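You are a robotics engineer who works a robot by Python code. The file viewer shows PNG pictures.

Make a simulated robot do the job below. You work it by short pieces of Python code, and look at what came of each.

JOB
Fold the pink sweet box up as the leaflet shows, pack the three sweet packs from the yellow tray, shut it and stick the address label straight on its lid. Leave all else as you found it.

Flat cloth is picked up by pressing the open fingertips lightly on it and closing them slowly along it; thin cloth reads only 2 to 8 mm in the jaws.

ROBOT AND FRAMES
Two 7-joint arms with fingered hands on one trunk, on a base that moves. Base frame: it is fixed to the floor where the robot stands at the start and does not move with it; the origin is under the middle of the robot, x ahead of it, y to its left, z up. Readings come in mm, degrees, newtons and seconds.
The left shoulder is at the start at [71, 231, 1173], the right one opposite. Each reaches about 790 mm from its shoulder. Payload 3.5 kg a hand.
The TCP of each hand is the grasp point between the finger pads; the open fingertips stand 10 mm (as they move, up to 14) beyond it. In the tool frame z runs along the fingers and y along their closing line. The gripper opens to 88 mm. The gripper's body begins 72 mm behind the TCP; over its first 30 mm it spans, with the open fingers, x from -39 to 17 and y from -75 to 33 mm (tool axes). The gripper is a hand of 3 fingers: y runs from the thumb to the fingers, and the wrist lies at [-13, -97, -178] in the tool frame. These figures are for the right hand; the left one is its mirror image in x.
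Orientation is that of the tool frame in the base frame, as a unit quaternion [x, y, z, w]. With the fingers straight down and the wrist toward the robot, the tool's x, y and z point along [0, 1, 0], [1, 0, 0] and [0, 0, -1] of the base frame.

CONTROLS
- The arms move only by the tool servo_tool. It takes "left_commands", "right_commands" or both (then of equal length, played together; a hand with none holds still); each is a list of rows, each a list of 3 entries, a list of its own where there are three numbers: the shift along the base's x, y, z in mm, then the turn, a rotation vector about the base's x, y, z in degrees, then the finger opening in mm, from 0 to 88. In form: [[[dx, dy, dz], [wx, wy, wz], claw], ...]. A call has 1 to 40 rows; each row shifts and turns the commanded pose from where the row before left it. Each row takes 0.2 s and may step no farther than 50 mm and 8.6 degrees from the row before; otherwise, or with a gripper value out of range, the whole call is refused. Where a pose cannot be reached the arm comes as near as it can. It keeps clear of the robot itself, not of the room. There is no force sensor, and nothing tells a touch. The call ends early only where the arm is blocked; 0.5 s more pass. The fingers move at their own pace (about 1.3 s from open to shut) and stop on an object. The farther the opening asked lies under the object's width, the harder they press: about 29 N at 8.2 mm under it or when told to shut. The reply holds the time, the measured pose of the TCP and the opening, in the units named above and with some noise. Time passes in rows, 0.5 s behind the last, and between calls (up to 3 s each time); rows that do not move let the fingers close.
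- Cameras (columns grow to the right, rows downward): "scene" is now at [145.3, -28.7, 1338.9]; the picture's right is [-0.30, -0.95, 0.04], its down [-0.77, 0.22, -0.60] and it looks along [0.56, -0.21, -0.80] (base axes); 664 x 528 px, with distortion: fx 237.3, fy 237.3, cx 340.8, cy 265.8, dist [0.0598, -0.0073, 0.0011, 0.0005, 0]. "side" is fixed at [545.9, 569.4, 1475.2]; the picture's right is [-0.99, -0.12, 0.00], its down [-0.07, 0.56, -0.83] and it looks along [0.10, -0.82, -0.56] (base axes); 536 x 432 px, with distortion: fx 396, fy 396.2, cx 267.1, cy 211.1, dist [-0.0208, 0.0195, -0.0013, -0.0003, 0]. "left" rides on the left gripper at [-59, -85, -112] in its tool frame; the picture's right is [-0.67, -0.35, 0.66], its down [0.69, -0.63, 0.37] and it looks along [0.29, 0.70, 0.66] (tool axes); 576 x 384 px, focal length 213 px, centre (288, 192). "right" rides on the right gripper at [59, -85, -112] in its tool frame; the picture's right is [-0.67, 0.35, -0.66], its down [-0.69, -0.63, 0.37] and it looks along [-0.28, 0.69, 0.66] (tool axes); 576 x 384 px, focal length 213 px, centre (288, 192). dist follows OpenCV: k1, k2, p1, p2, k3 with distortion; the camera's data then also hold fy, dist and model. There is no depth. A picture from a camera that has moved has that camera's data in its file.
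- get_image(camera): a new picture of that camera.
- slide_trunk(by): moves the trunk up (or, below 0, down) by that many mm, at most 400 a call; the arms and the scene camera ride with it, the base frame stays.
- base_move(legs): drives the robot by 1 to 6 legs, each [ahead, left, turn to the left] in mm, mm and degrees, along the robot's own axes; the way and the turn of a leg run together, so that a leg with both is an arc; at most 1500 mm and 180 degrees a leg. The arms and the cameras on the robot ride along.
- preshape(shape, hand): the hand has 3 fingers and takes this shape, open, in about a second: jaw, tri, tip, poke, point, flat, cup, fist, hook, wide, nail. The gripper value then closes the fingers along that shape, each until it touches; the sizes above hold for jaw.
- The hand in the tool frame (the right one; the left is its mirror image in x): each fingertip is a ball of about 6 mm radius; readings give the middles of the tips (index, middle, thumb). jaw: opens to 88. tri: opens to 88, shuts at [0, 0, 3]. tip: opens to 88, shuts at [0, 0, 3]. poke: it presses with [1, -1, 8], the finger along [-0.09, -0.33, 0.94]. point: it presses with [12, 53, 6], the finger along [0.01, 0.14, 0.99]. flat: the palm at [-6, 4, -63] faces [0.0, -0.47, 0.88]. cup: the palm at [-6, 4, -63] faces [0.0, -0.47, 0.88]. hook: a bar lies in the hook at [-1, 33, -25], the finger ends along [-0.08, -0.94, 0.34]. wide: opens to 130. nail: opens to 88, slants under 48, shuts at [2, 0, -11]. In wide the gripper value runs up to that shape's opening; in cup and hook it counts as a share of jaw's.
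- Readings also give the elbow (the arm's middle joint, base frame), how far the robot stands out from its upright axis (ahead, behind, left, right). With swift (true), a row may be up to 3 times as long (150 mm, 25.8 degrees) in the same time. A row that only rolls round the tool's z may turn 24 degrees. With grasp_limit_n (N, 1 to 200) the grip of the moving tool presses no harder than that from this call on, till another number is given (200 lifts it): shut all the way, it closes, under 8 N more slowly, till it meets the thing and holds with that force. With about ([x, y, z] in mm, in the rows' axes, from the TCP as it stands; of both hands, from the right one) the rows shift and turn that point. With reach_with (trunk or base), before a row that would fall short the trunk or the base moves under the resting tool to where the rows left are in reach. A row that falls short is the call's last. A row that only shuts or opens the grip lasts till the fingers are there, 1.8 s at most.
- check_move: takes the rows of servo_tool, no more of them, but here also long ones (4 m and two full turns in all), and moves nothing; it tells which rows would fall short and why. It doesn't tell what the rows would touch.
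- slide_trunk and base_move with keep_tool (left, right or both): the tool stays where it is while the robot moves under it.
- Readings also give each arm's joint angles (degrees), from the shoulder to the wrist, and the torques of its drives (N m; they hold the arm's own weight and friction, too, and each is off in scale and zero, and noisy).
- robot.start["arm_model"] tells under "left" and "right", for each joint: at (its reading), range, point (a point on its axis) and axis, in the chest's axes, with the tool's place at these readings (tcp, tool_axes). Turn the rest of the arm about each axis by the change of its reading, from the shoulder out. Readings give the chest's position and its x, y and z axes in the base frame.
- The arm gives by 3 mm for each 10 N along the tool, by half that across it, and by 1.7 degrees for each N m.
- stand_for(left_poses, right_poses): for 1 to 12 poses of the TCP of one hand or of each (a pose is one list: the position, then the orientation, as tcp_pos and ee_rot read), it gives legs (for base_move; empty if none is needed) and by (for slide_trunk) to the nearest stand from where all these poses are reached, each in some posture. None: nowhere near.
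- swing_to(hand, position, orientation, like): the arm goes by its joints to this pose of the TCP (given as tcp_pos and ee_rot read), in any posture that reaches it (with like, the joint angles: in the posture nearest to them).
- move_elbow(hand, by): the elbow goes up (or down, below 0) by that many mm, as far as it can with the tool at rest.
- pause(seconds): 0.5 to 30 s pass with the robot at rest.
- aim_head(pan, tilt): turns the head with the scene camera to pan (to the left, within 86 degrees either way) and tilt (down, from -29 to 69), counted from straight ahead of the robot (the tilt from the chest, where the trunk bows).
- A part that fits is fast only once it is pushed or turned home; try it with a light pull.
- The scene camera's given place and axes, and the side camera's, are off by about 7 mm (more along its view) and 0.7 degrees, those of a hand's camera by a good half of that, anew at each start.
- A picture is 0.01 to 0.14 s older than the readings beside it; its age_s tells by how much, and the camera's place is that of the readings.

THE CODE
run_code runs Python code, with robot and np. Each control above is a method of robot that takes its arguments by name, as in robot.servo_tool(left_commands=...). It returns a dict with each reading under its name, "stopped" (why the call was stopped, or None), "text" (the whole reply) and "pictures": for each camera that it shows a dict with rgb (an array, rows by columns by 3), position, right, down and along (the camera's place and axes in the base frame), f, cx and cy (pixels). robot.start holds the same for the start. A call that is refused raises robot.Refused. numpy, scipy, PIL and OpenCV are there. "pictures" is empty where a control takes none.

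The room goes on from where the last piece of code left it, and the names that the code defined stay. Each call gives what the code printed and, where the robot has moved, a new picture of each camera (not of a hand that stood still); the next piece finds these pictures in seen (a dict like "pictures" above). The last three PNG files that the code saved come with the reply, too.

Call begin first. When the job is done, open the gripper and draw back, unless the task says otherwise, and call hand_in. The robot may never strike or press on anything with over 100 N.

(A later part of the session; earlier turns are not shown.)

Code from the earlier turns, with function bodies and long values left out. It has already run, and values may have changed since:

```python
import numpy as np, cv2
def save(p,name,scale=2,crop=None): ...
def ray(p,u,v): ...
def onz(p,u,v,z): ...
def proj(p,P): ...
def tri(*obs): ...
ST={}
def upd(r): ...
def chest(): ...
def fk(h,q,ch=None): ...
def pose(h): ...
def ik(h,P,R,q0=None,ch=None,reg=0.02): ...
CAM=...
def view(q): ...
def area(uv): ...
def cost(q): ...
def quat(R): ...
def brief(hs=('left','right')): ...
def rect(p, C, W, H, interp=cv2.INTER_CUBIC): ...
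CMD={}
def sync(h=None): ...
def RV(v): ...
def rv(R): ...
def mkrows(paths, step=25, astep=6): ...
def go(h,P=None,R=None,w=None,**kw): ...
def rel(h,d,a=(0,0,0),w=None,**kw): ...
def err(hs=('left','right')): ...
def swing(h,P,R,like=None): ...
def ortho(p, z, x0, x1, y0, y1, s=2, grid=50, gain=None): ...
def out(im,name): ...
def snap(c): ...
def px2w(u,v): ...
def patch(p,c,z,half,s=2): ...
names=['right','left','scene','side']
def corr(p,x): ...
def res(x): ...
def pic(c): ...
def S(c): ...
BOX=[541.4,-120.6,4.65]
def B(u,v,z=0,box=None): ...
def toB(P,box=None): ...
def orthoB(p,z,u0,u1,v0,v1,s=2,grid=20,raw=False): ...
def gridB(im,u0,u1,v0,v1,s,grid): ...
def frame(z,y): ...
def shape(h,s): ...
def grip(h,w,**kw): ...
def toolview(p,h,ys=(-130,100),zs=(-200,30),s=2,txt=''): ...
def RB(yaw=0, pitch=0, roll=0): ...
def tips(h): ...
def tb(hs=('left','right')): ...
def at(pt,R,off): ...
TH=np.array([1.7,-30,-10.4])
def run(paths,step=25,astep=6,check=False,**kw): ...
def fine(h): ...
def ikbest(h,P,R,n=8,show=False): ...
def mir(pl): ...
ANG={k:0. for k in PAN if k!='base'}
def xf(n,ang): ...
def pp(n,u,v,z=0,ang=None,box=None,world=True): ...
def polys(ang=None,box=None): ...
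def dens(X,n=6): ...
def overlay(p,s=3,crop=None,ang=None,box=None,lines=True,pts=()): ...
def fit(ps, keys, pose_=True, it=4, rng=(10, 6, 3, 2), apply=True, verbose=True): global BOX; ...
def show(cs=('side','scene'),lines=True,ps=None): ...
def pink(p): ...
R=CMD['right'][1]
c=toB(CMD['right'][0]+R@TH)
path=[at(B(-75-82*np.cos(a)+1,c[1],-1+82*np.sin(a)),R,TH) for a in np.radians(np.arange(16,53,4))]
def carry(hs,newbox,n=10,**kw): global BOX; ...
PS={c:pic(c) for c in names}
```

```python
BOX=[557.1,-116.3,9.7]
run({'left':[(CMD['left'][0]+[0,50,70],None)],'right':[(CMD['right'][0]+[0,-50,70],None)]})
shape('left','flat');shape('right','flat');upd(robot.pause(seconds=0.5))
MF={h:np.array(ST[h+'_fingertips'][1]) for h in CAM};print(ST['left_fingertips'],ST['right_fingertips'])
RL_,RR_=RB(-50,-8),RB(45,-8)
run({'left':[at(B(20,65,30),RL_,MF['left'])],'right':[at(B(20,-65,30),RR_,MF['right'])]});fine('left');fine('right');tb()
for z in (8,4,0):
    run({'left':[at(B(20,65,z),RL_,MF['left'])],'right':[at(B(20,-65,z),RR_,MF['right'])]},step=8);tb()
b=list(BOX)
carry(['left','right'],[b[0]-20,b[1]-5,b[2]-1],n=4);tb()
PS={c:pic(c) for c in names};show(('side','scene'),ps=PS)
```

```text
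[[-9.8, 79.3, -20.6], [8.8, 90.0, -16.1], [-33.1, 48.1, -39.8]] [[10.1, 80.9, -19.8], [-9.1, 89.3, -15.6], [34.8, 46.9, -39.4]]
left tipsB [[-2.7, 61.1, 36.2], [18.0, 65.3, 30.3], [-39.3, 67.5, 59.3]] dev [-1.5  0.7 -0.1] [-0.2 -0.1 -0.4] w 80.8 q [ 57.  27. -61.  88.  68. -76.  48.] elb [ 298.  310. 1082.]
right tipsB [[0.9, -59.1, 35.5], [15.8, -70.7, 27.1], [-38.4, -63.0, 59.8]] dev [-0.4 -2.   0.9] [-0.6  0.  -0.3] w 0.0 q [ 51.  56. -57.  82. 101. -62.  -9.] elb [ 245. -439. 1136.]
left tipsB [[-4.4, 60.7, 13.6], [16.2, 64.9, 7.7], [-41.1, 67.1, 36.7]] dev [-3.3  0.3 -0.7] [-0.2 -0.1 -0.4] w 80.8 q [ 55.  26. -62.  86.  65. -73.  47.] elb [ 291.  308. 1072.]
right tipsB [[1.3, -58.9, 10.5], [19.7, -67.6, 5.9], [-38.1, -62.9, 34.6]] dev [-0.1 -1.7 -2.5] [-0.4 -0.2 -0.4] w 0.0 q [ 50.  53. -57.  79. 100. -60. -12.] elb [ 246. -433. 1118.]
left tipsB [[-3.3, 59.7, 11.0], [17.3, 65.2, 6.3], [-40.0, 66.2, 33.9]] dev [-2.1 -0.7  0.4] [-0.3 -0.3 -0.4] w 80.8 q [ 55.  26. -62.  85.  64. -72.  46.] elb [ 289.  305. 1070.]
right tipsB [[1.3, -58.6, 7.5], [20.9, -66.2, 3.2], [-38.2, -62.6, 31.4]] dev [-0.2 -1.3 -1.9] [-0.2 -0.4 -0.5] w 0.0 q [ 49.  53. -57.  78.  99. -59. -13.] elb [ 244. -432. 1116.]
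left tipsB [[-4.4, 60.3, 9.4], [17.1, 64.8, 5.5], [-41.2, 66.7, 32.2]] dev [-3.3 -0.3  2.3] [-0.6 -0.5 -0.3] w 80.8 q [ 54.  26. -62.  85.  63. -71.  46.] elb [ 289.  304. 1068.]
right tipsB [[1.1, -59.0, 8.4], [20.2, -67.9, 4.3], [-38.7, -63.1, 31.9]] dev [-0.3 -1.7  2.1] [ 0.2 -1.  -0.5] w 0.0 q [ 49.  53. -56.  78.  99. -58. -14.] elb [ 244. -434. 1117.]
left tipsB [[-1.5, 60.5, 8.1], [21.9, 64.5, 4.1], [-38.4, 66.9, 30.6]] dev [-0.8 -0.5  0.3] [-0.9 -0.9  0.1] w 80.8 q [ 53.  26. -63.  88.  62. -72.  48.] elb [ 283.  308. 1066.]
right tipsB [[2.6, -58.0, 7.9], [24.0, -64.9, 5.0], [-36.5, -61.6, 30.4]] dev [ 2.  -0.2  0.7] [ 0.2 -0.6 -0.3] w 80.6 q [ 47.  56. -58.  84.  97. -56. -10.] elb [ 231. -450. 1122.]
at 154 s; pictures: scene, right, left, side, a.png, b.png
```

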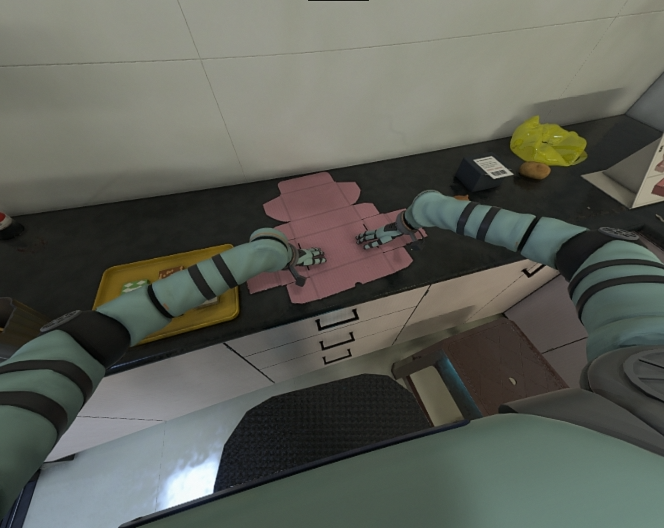

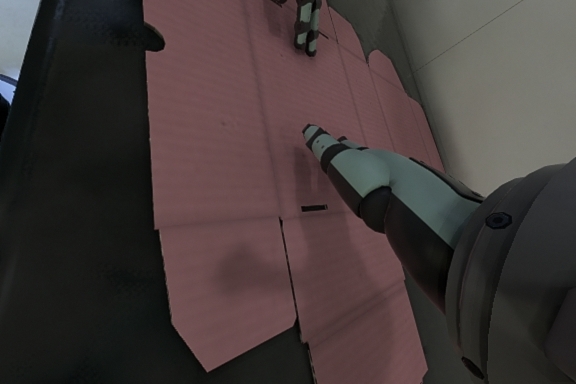

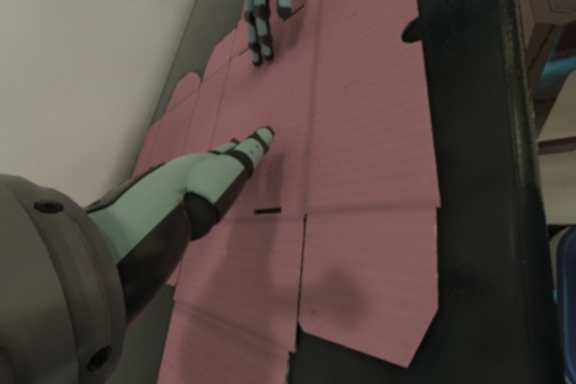

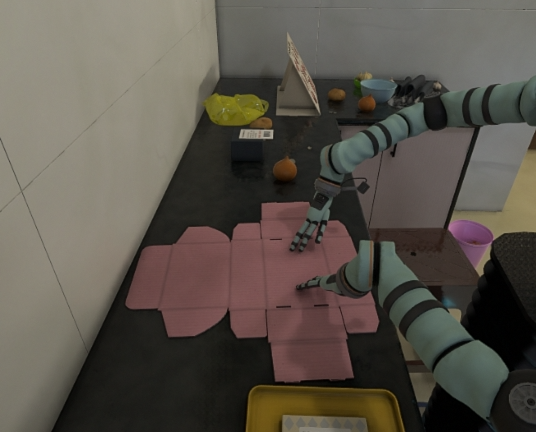

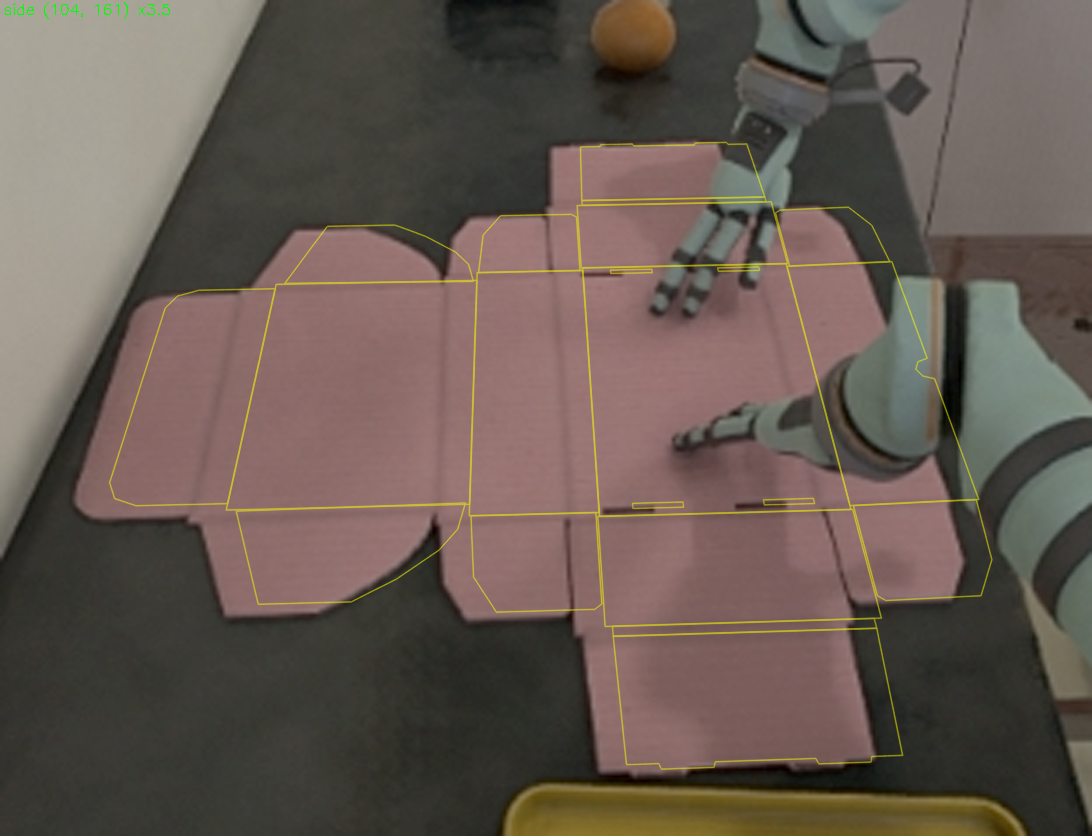

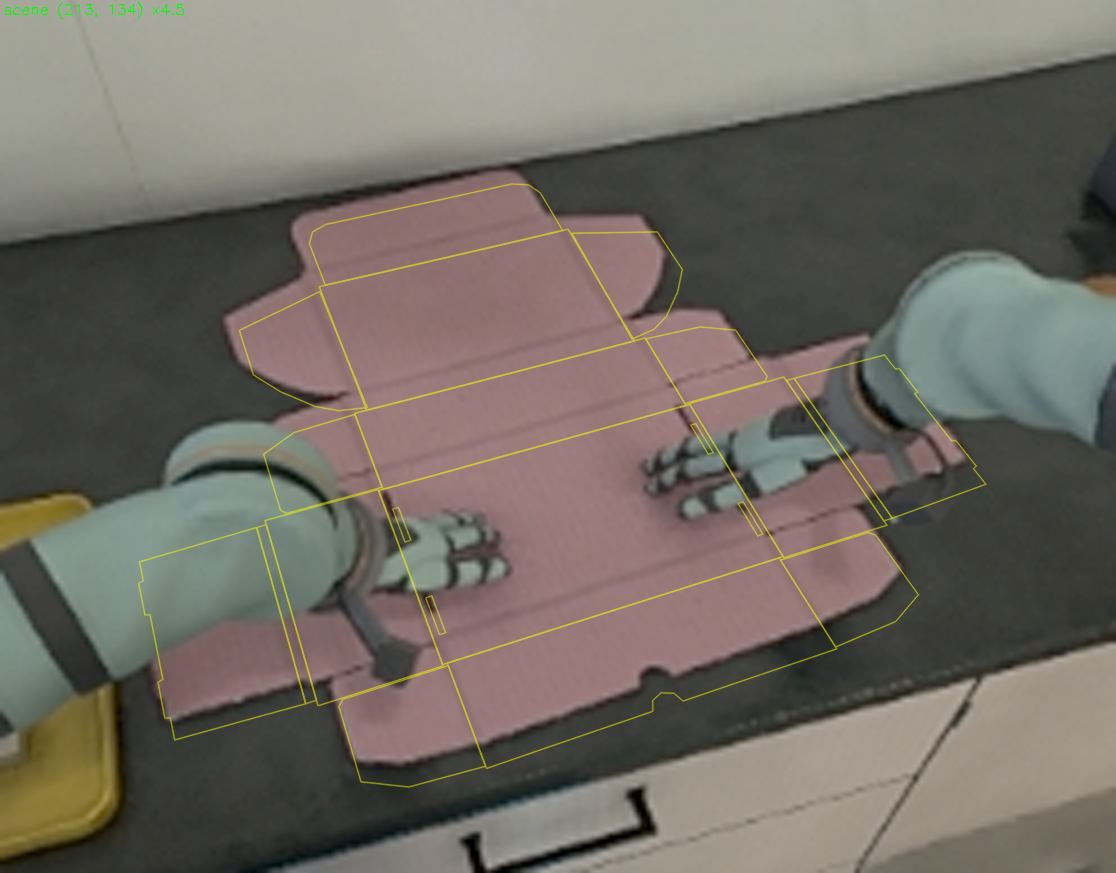

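```python
BOX=[557.1,-116.3,9.7]
run({'left':[(CMD['left'][0]+[0,0,-6],None)],'right':[(CMD['right'][0]+[0,0,-6],None)]},step=3);tb()
run({'left':[(CMD['left'][0]+[-20,-3,0],None)],'right':[(CMD['right'][0]+[-20,-3,0],None)]},step=3);tb()
PS={c:pic(c) for c in names};fit(list(PS.values()),[],rng=(15,8,4,2));show(('side',),ps=PS)
```

```text
left tipsB [[-20.8, 59.3, 5.4], [1.8, 63.1, 3.5], [-58.4, 67.4, 28.0]] dev [-1.1  0.7  3.1] [-1.2 -1.6  0.2] w 80.8 q [ 52.  26. -63.  88.  60. -71.  48.] elb [ 282.  309. 1060.]
right tipsB [[-17.3, -60.9, 5.2], [4.7, -66.4, 3.8], [-57.0, -64.0, 27.6]] dev [ 3.1 -1.3  3.1] [ 0.9 -1.4 -0.8] w 80.6 q [ 46.  56. -58.  83.  97. -54. -11.] elb [ 227. -451. 1119.]
left tipsB [[-38.7, 59.3, 7.0], [-18.4, 64.3, 4.3], [-76.7, 67.6, 30.0]] dev [0.7 0.5 5.1] [-1.2 -1.6  0.3] w 0.0 q [ 51.  27. -63.  93.  58. -73.  52.] elb [ 277.  315. 1054.]
right tipsB [[-37.9, -58.9, 6.3], [-18.1, -65.9, 3.5], [-77.2, -61.7, 30.1]] dev [3.2 0.8 5.1] [ 1.3 -1.9 -1. ] w 0.1 q [ 44.  59. -57.  89.  94. -52.  -8.] elb [ 215. -461. 1122.]
fit [ 552.1 -117.1    9.8] {} n 674 med 0.49
at 157 s; pictures: scene, right, left, side, a.png
```

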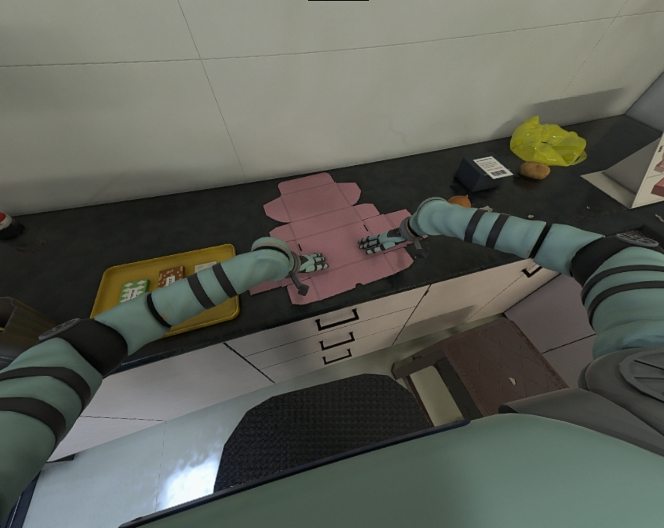

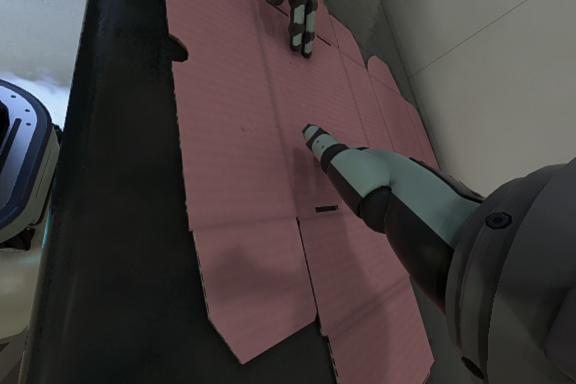

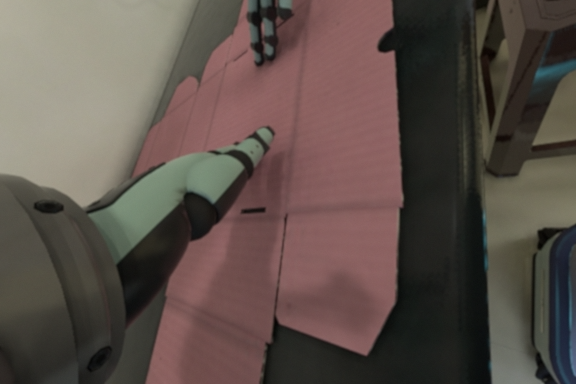

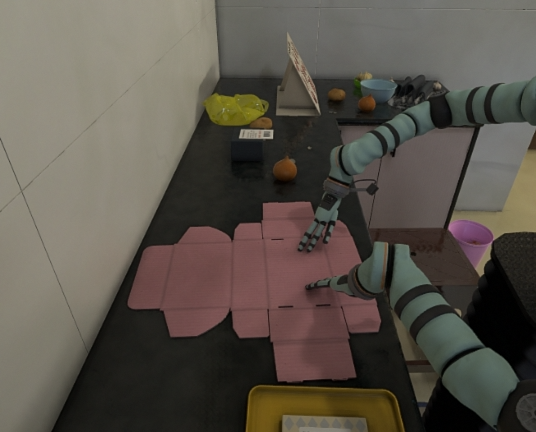

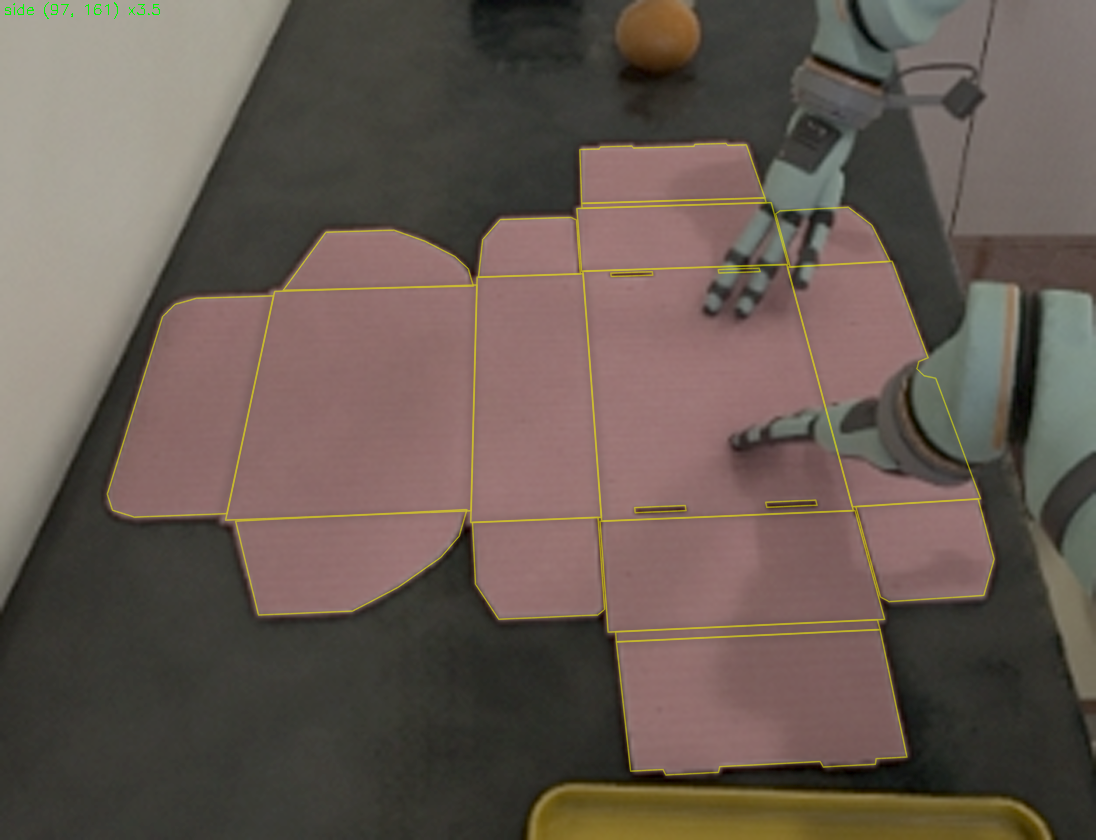

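```python
run({'left':[(CMD['left'][0]+[0,0,70],None)],'right':[(CMD['right'][0]+[0,0,70],None)]})
for h in CAM: shape(h,'nail');grip(h,48)
IX={h:np.array(ST[h+'_fingertips'][0]) for h in CAM};THB={h:np.array(ST[h+'_fingertips'][2]) for h in CAM};print(IX,THB)
RL_,RR_=RB(-15,-8),RB(10,-8)
run({'left':[at(B(92,240,80),RL_,IX['left']),at(B(92,240,20),RL_,IX['left'])],'right':[at(B(92,-240,80),RR_,IX['right']),at(B(92,-240,20),RR_,IX['right'])]});fine('left');fine('right');tb()
for z in (8,6,4,3):
    run({'left':[at(B(92,240,z),RL_,IX['left'])],'right':[at(B(92,-240,z),RR_,IX['right'])]},step=8);tb()
```

```text
{'right': array([ -0.5,  30. , -11.2]), 'left': array([ -0.5,  30.2, -11.1])} {'right': array([ -0.6, -30.2, -10.8]), 'left': array([ -0.5, -30.7, -10.7])}
left tipsB [[92.2, 239.2, 19.8], [66.8, 254.4, 53.4], [33.9, 255.1, 27.3]] dev [ 0.3 -0.6 -0.5] [ 0.1 -0.5 -0.2] w 48.2 q [ 54.  34. -55.  78.  61. -77.  69.] elb [ 287.  346. 1085.]
right tipsB [[92.0, -239.5, 19.9], [64.3, -252.7, 51.7], [33.3, -250.2, 27.9]] dev [ 0.   0.4 -0.1] [0.2 0.1 0.1] w 47.9 q [ 67.  32. -50.  15. 104. -58. -21.] elb [ 319. -320. 1146.]
left tipsB [[92.4, 239.6, 14.6], [66.9, 254.8, 48.2], [34.1, 255.5, 22.1]] dev [ 0.5 -0.3  6.3] [ 0.1 -0.5 -0.2] w 48.2 q [ 54.  34. -55.  78.  60. -76.  68.] elb [ 282.  347. 1081.]
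right tipsB [[92.1, -240.6, 14.9], [64.4, -253.6, 46.7], [33.4, -251.2, 22.9]] dev [ 0.1 -0.6  6.9] [0.2 0.  0.1] w 47.9 q [ 68.  30. -50.  10. 105. -57. -24.] elb [ 326. -306. 1144.]
left tipsB [[90.8, 239.2, 11.7], [65.3, 254.3, 45.3], [32.5, 255.0, 19.2]] dev [-1.1 -0.7  5.4] [ 0.1 -0.5 -0.2] w 48.2 q [ 53.  34. -55.  77.  60. -76.  68.] elb [ 282.  345. 1082.]
right tipsB [[89.7, -239.6, 13.3], [62.0, -252.7, 45.1], [31.0, -250.2, 21.4]] dev [-2.3  0.3  7.3] [0.1 0.2 0.1] w 47.9 q [ 66.  32. -51.  15. 104. -57. -21.] elb [ 323. -323. 1138.]
left tipsB [[90.4, 239.7, 8.5], [64.9, 254.8, 42.1], [32.1, 255.5, 16.0]] dev [-1.5 -0.2  4.2] [ 0.1 -0.5 -0.2] w 48.2 q [ 53.  34. -55.  77.  59. -76.  68.] elb [ 281.  348. 1080.]
right tipsB [[89.8, -239.6, 13.4], [62.2, -252.6, 45.2], [31.1, -250.2, 21.5]] dev [-2.2  0.4  9.4] [0.1 0.2 0.1] w 47.9 q [ 66.  32. -51.  15. 104. -57. -21.] elb [ 321. -324. 1140.]
left tipsB [[90.1, 239.6, 7.5], [64.6, 254.8, 41.1], [31.8, 255.5, 15.0]] dev [-1.8 -0.3  4.2] [ 0.1 -0.5 -0.2] w 48.2 q [ 53.  34. -55.  77.  59. -76.  68.] elb [ 281.  344. 1084.]
right tipsB [[89.0, -240.4, 11.7], [61.4, -253.5, 43.5], [30.3, -251.0, 19.7]] dev [-3.  -0.4  8.7] [0.2 0.1 0.1] w 47.9 q [ 66.  32. -51.  15. 104. -57. -21.] elb [ 320. -321. 1140.]
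at 170 s; pictures: scene, right, left, side
```

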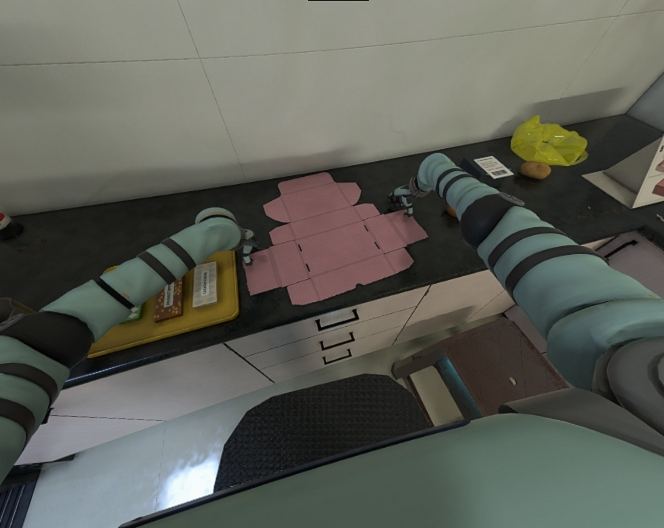

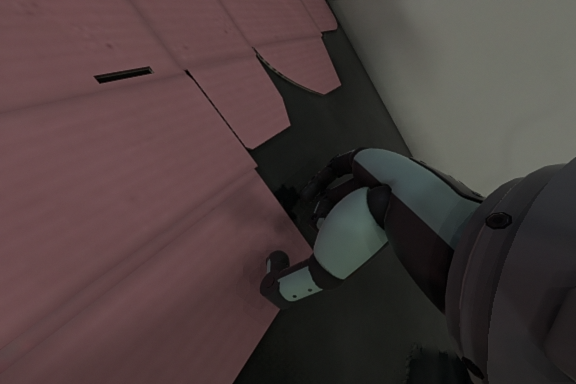

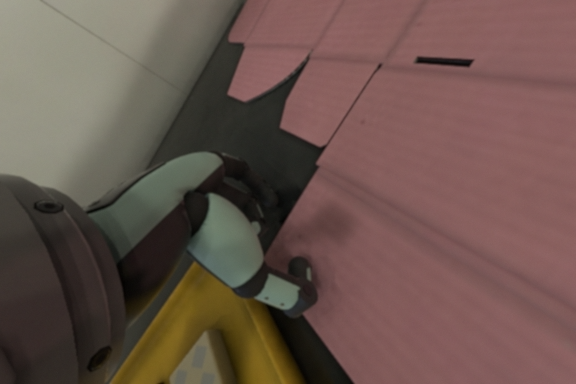

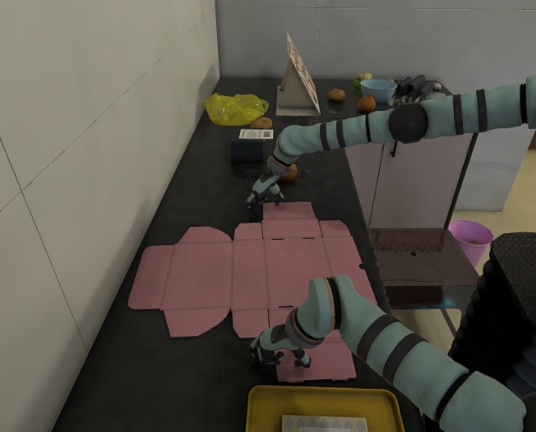

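```python
run({'left':[(CMD['left'][0]+[0,0,20],None)],'right':[(CMD['right'][0]+[0,0,20],None)]})
r=upd(robot.slide_trunk(by=-50,keep_tool='both'));sync();brief()
def settle(h,i,z,n=4):
    # bring fingertip i to measured height z (box frame)
    for k in range(n):
        d=toB(tips(h)[i])[2]-z
        if d<0.6: break
        rel(h,[0,0,-min(d,12)],step=5)
for h in CAM: settle(h,0,4.6,3)
tb()
```

```text
left [570.8 136.9 872.3] [0.738, 0.671, -0.042, -0.05] w 48.2 q [59.1, 39.9, -52.8, 88.7, 68.1, -87.5, 75.7] elb [301.0, 368.7, 1062.3]
right [ 648.9 -347.3  879.8] [0.573, 0.817, -0.058, -0.04] w 47.9 q [66.2, 52.1, -58.7, 51.8, 102.1, -61.8, 5.8] elb [300.8, -406.6, 1117.2]
t 173.0 stopped None chest [5.8, -1.3, 1179.6] [0.9942, 0.0, -0.1079] base [-2.3, 0.1, 0.1]
left tipsB [[92.0, 237.3, 4.1], [66.4, 252.5, 37.6], [33.7, 253.2, 11.4]] dev [ 0.3 -1.1 -0.3] [-0.2 -0.2  0. ] w 48.2 q [ 57.  39. -54.  86.  65. -84.  74.] elb [ 301.  365. 1052.]
right tipsB [[87.7, -237.1, 5.8], [60.0, -250.0, 37.6], [29.0, -247.6, 13.8]] dev [ 0.5  1.2 -1. ] [-0.   0.  -0.1] w 47.9 q [ 65.  49. -58.  47. 101. -59.   2.] elb [ 305. -398. 1104.]
at 178 s; pictures: scene, right, left, side
```

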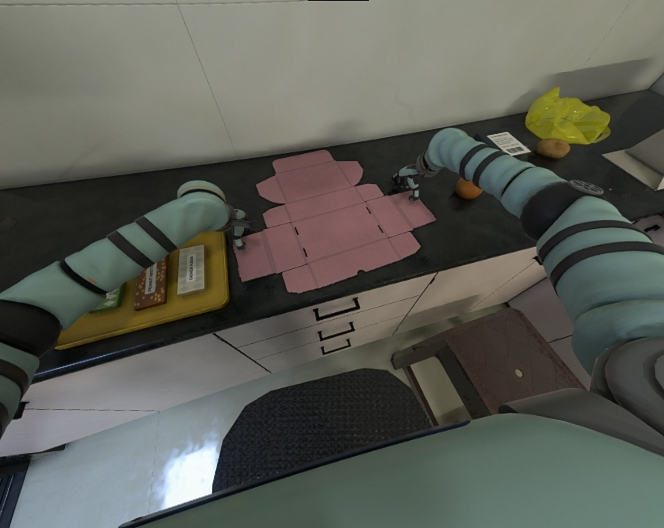

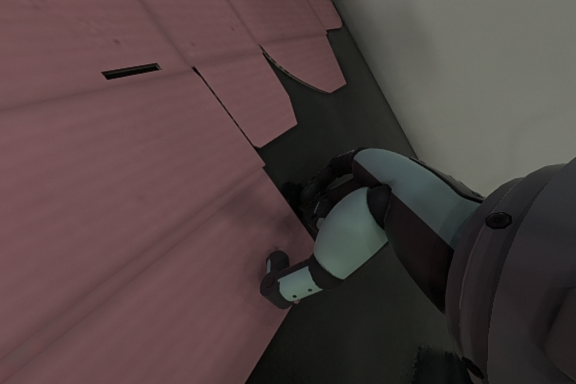

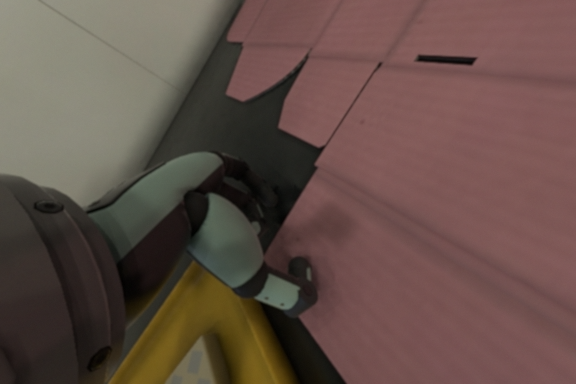

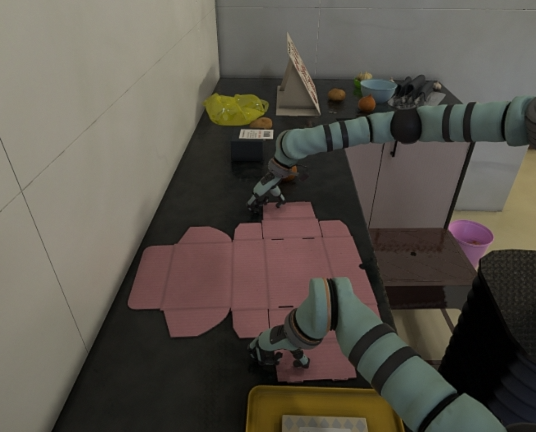

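```python
rel('right',[0,0,-2],step=5);rel('left',[0,0,-.7],step=5)
e=RV([0,0,BOX[2]])[:,0]
run({'left':[(CMD['left'][0]-14*e,None)],'right':[(CMD['right'][0]-10*e,None)]},step=4)
carry(['left','right'],[510,-124,7],n=8);tb()
PS={c:pic(c) for c in names};fit(list(PS.values()),[],rng=(15,8,4,2));show(('side',),ps=PS)
```

```text
left tipsB [[78.6, 238.1, 4.6], [53.3, 252.0, 39.6], [20.6, 252.5, 13.5]] dev [ 1.2 -1.6  2.4] [-0.1 -0.1  0.4] w 48.0 q [ 54.  41. -54.  98.  64. -88.  80.] elb [ 285.  382. 1043.]
right tipsB [[76.9, -236.9, 4.4], [49.4, -251.2, 37.3], [18.6, -249.0, 13.2]] dev [ 0.2 -0.   0.6] [ 0.1 -0.4  0.2] w 48.4 q [ 56.  64. -60.  74.  93. -54.  19.] elb [ 251. -464. 1113.]
fit [ 513.5 -121.9    6.9] {} n 576 med 0.43
at 182 s; pictures: scene, right, left, side, a.png
```

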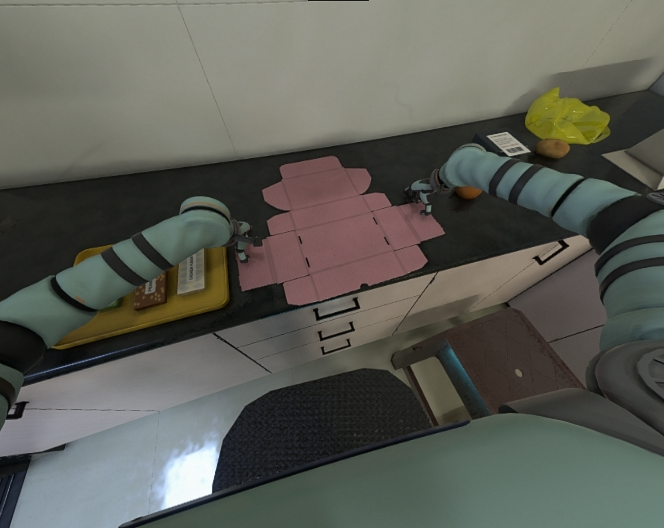

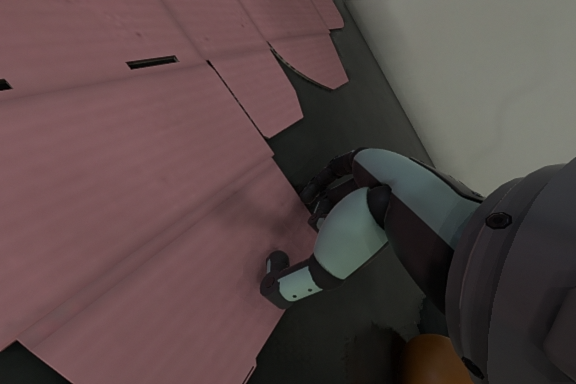

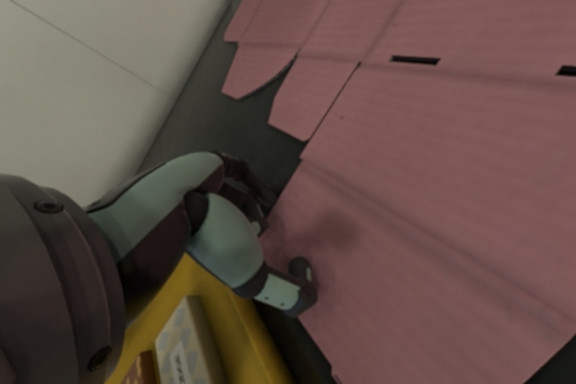

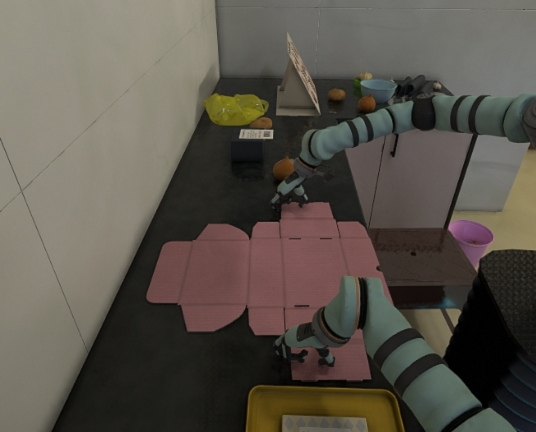

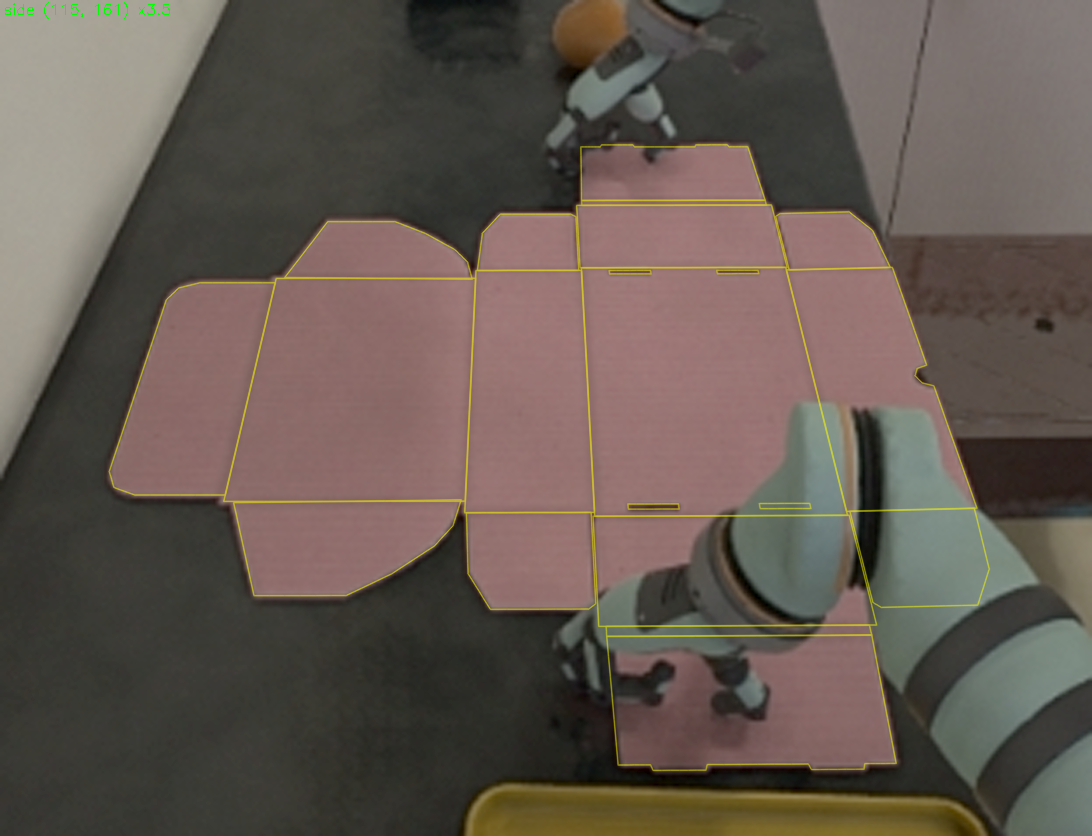

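```python
carry(['left','right'],[470,-130,4.65],n=8);tb()
PS={c:pic(c) for c in names};fit(list(PS.values()),[],rng=(8,4,2))
e=RV([0,0,BOX[2]])[:,0]
run({h:[(CMD[h][0]-5*e+[0,0,14],None)] for h in CAM},step=3);tb()
PS={c:pic(c) for c in names};save(PS['side'],'a.png',5,(240,160,440,400));save(PS['right'],'b.png',4,(200,100,400,300))
```

```text
left tipsB [[75.4, 237.4, 3.4], [48.6, 251.9, 37.4], [15.8, 252.6, 11.3]] dev [0.4 0.2 0.2] [0.2 0.  0.3] w 48.0 q [ 52.  43. -55. 106.  64. -92.  84.] elb [ 276.  391. 1037.]
right tipsB [[74.4, -237.1, 2.5], [46.5, -250.8, 35.7], [15.6, -248.6, 11.8]] dev [ 0.6  2.  -0.9] [ 0.1 -0.3  0.4] w 47.7 q [ 52.  74. -62.  89.  88. -50.  29.] elb [ 209. -497. 1138.]
fit [ 469.8 -127.8    4.7] {} n 564 med 0.47
left tipsB [[71.1, 234.2, 17.2], [45.6, 248.9, 51.8], [12.7, 249.6, 25.8]] dev [ 2.2 -0.7  0.6] [0.2 0.2 0.3] w 48.0 q [ 53.  44. -55. 108.  66. -94.  85.] elb [ 278.  389. 1043.]
right tipsB [[68.8, -241.1, 15.7], [40.9, -254.5, 49.0], [9.9, -252.0, 25.2]] dev [ 0.1  0.6 -1.6] [ 0.1 -0.  -0.1] w 48.0 q [ 52.  76. -61.  92.  88. -52.  31.] elb [ 209. -499. 1145.]
at 186 s; pictures: scene, right, left, side, a.png, b.png
```

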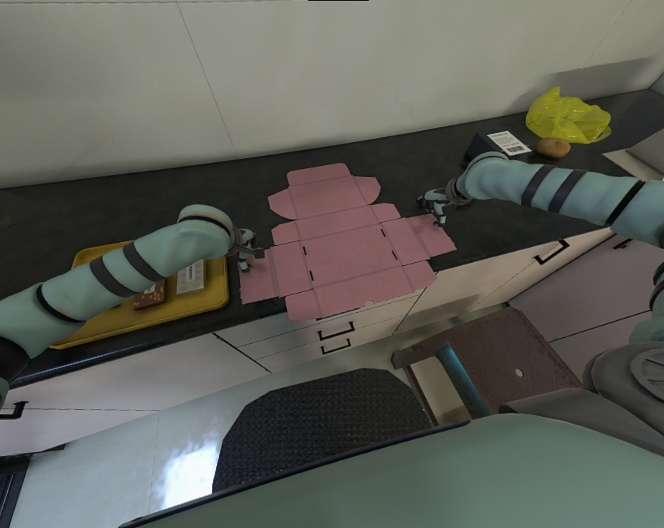

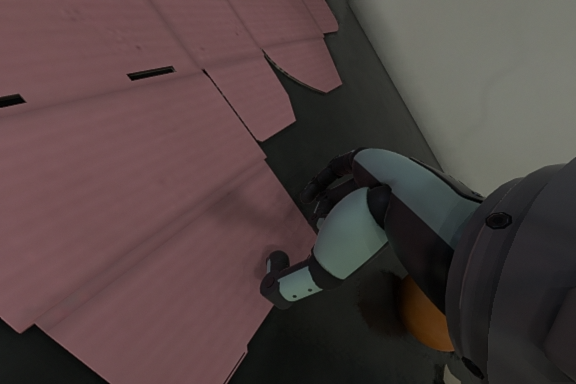

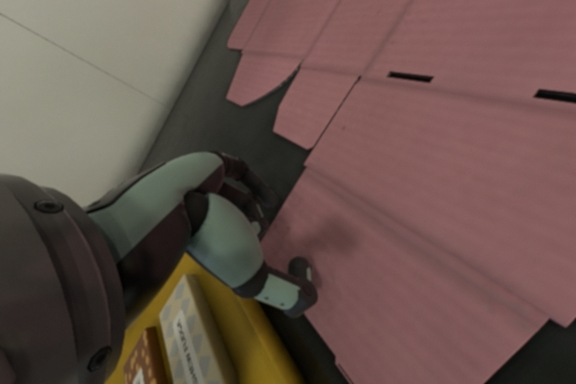

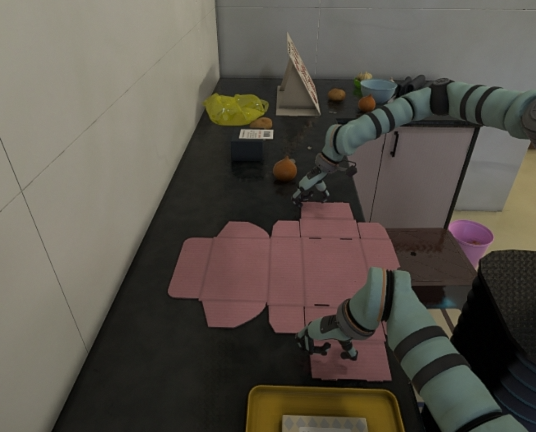

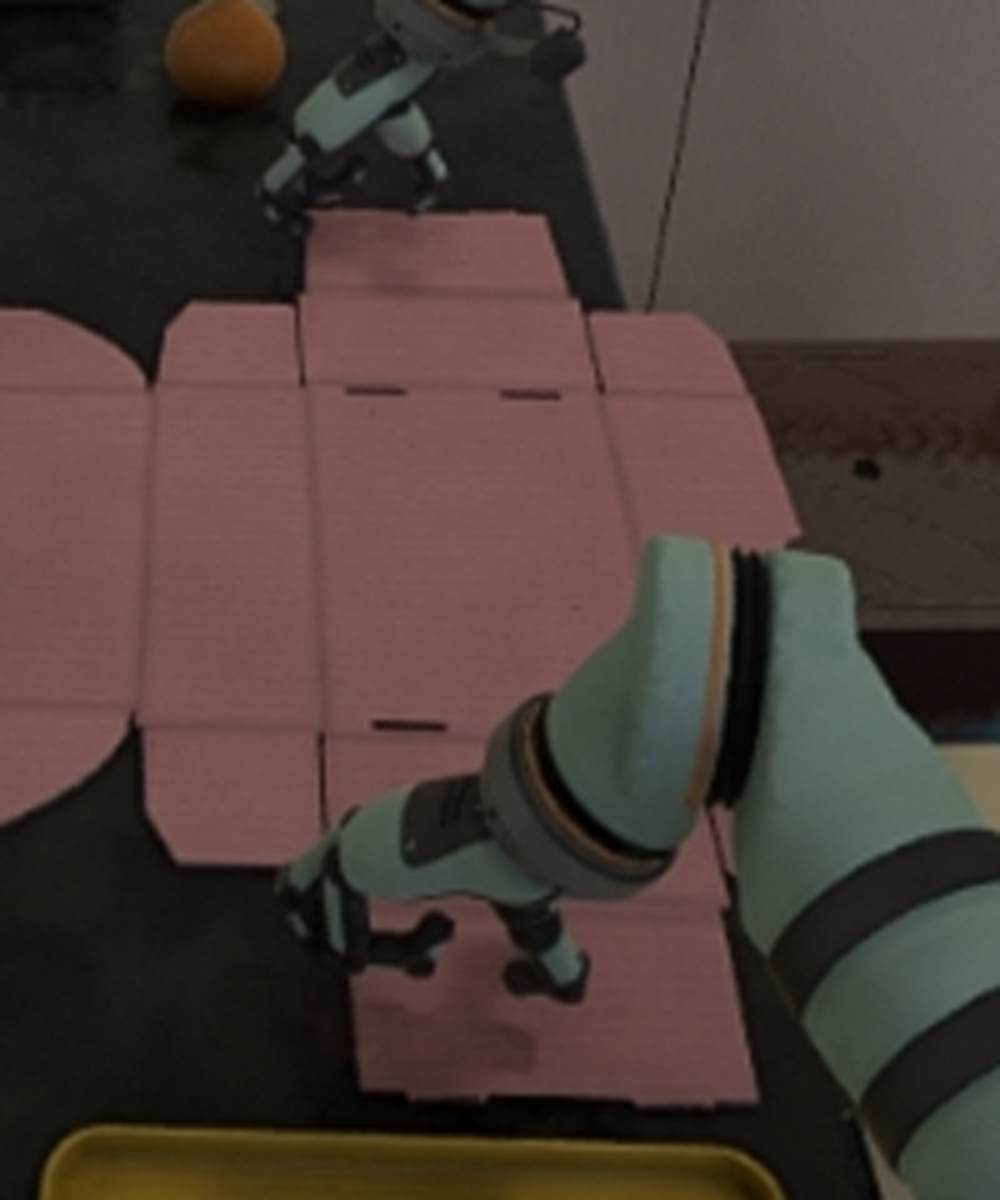

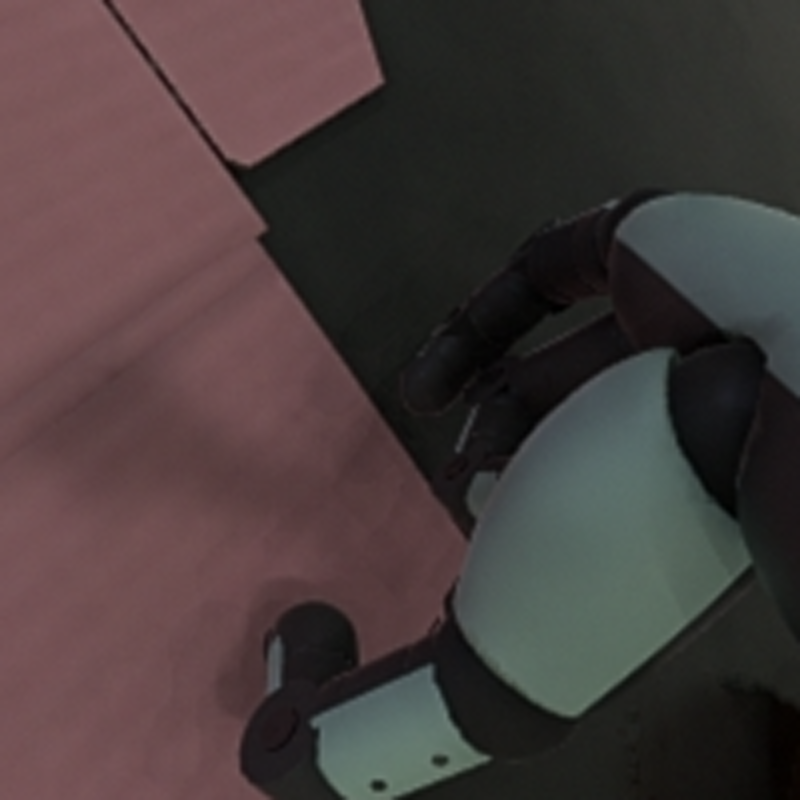

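```python
run({h:[(CMD[h][0]+[0,0,110],None)] for h in CAM})
print(ST['stands out'])
r=upd(robot.base_move(legs=[[-80,-50,0]]));sync();brief()
upd(robot.aim_head(pan=-8,tilt=50))
PS={c:pic(c) for c in names};fit(list(PS.values()),[],rng=(8,4,2));show(('scene','side'),ps=PS)
```

```text
[589.0, 230.0, 467.0, 576.0]
left [411.5  63.1 970. ] [0.767, 0.639, -0.04, -0.054] w 48.0 q [64.5, 48.8, -50.6, 113.3, 85.9, -106.6, 92.7] elb [226.6, 345.9, 1106.9]
right [ 446.8 -426.1  973.9] [0.609, 0.79, -0.055, -0.044] w 48.0 q [61.0, 83.8, -57.3, 97.3, 102.1, -65.0, 33.5] elb [114.1, -562.8, 1196.2]
t 189.4 stopped None chest [-74.3, -53.5, 1179.8] [0.9941, -0.0025, -0.1081] base [-79.8, -52.2, -0.3]
fit [ 467.4 -128.1    4.5] {} n 704 med 0.4
at 190 s; pictures: scene, right, left, side, a.png, b.png
```

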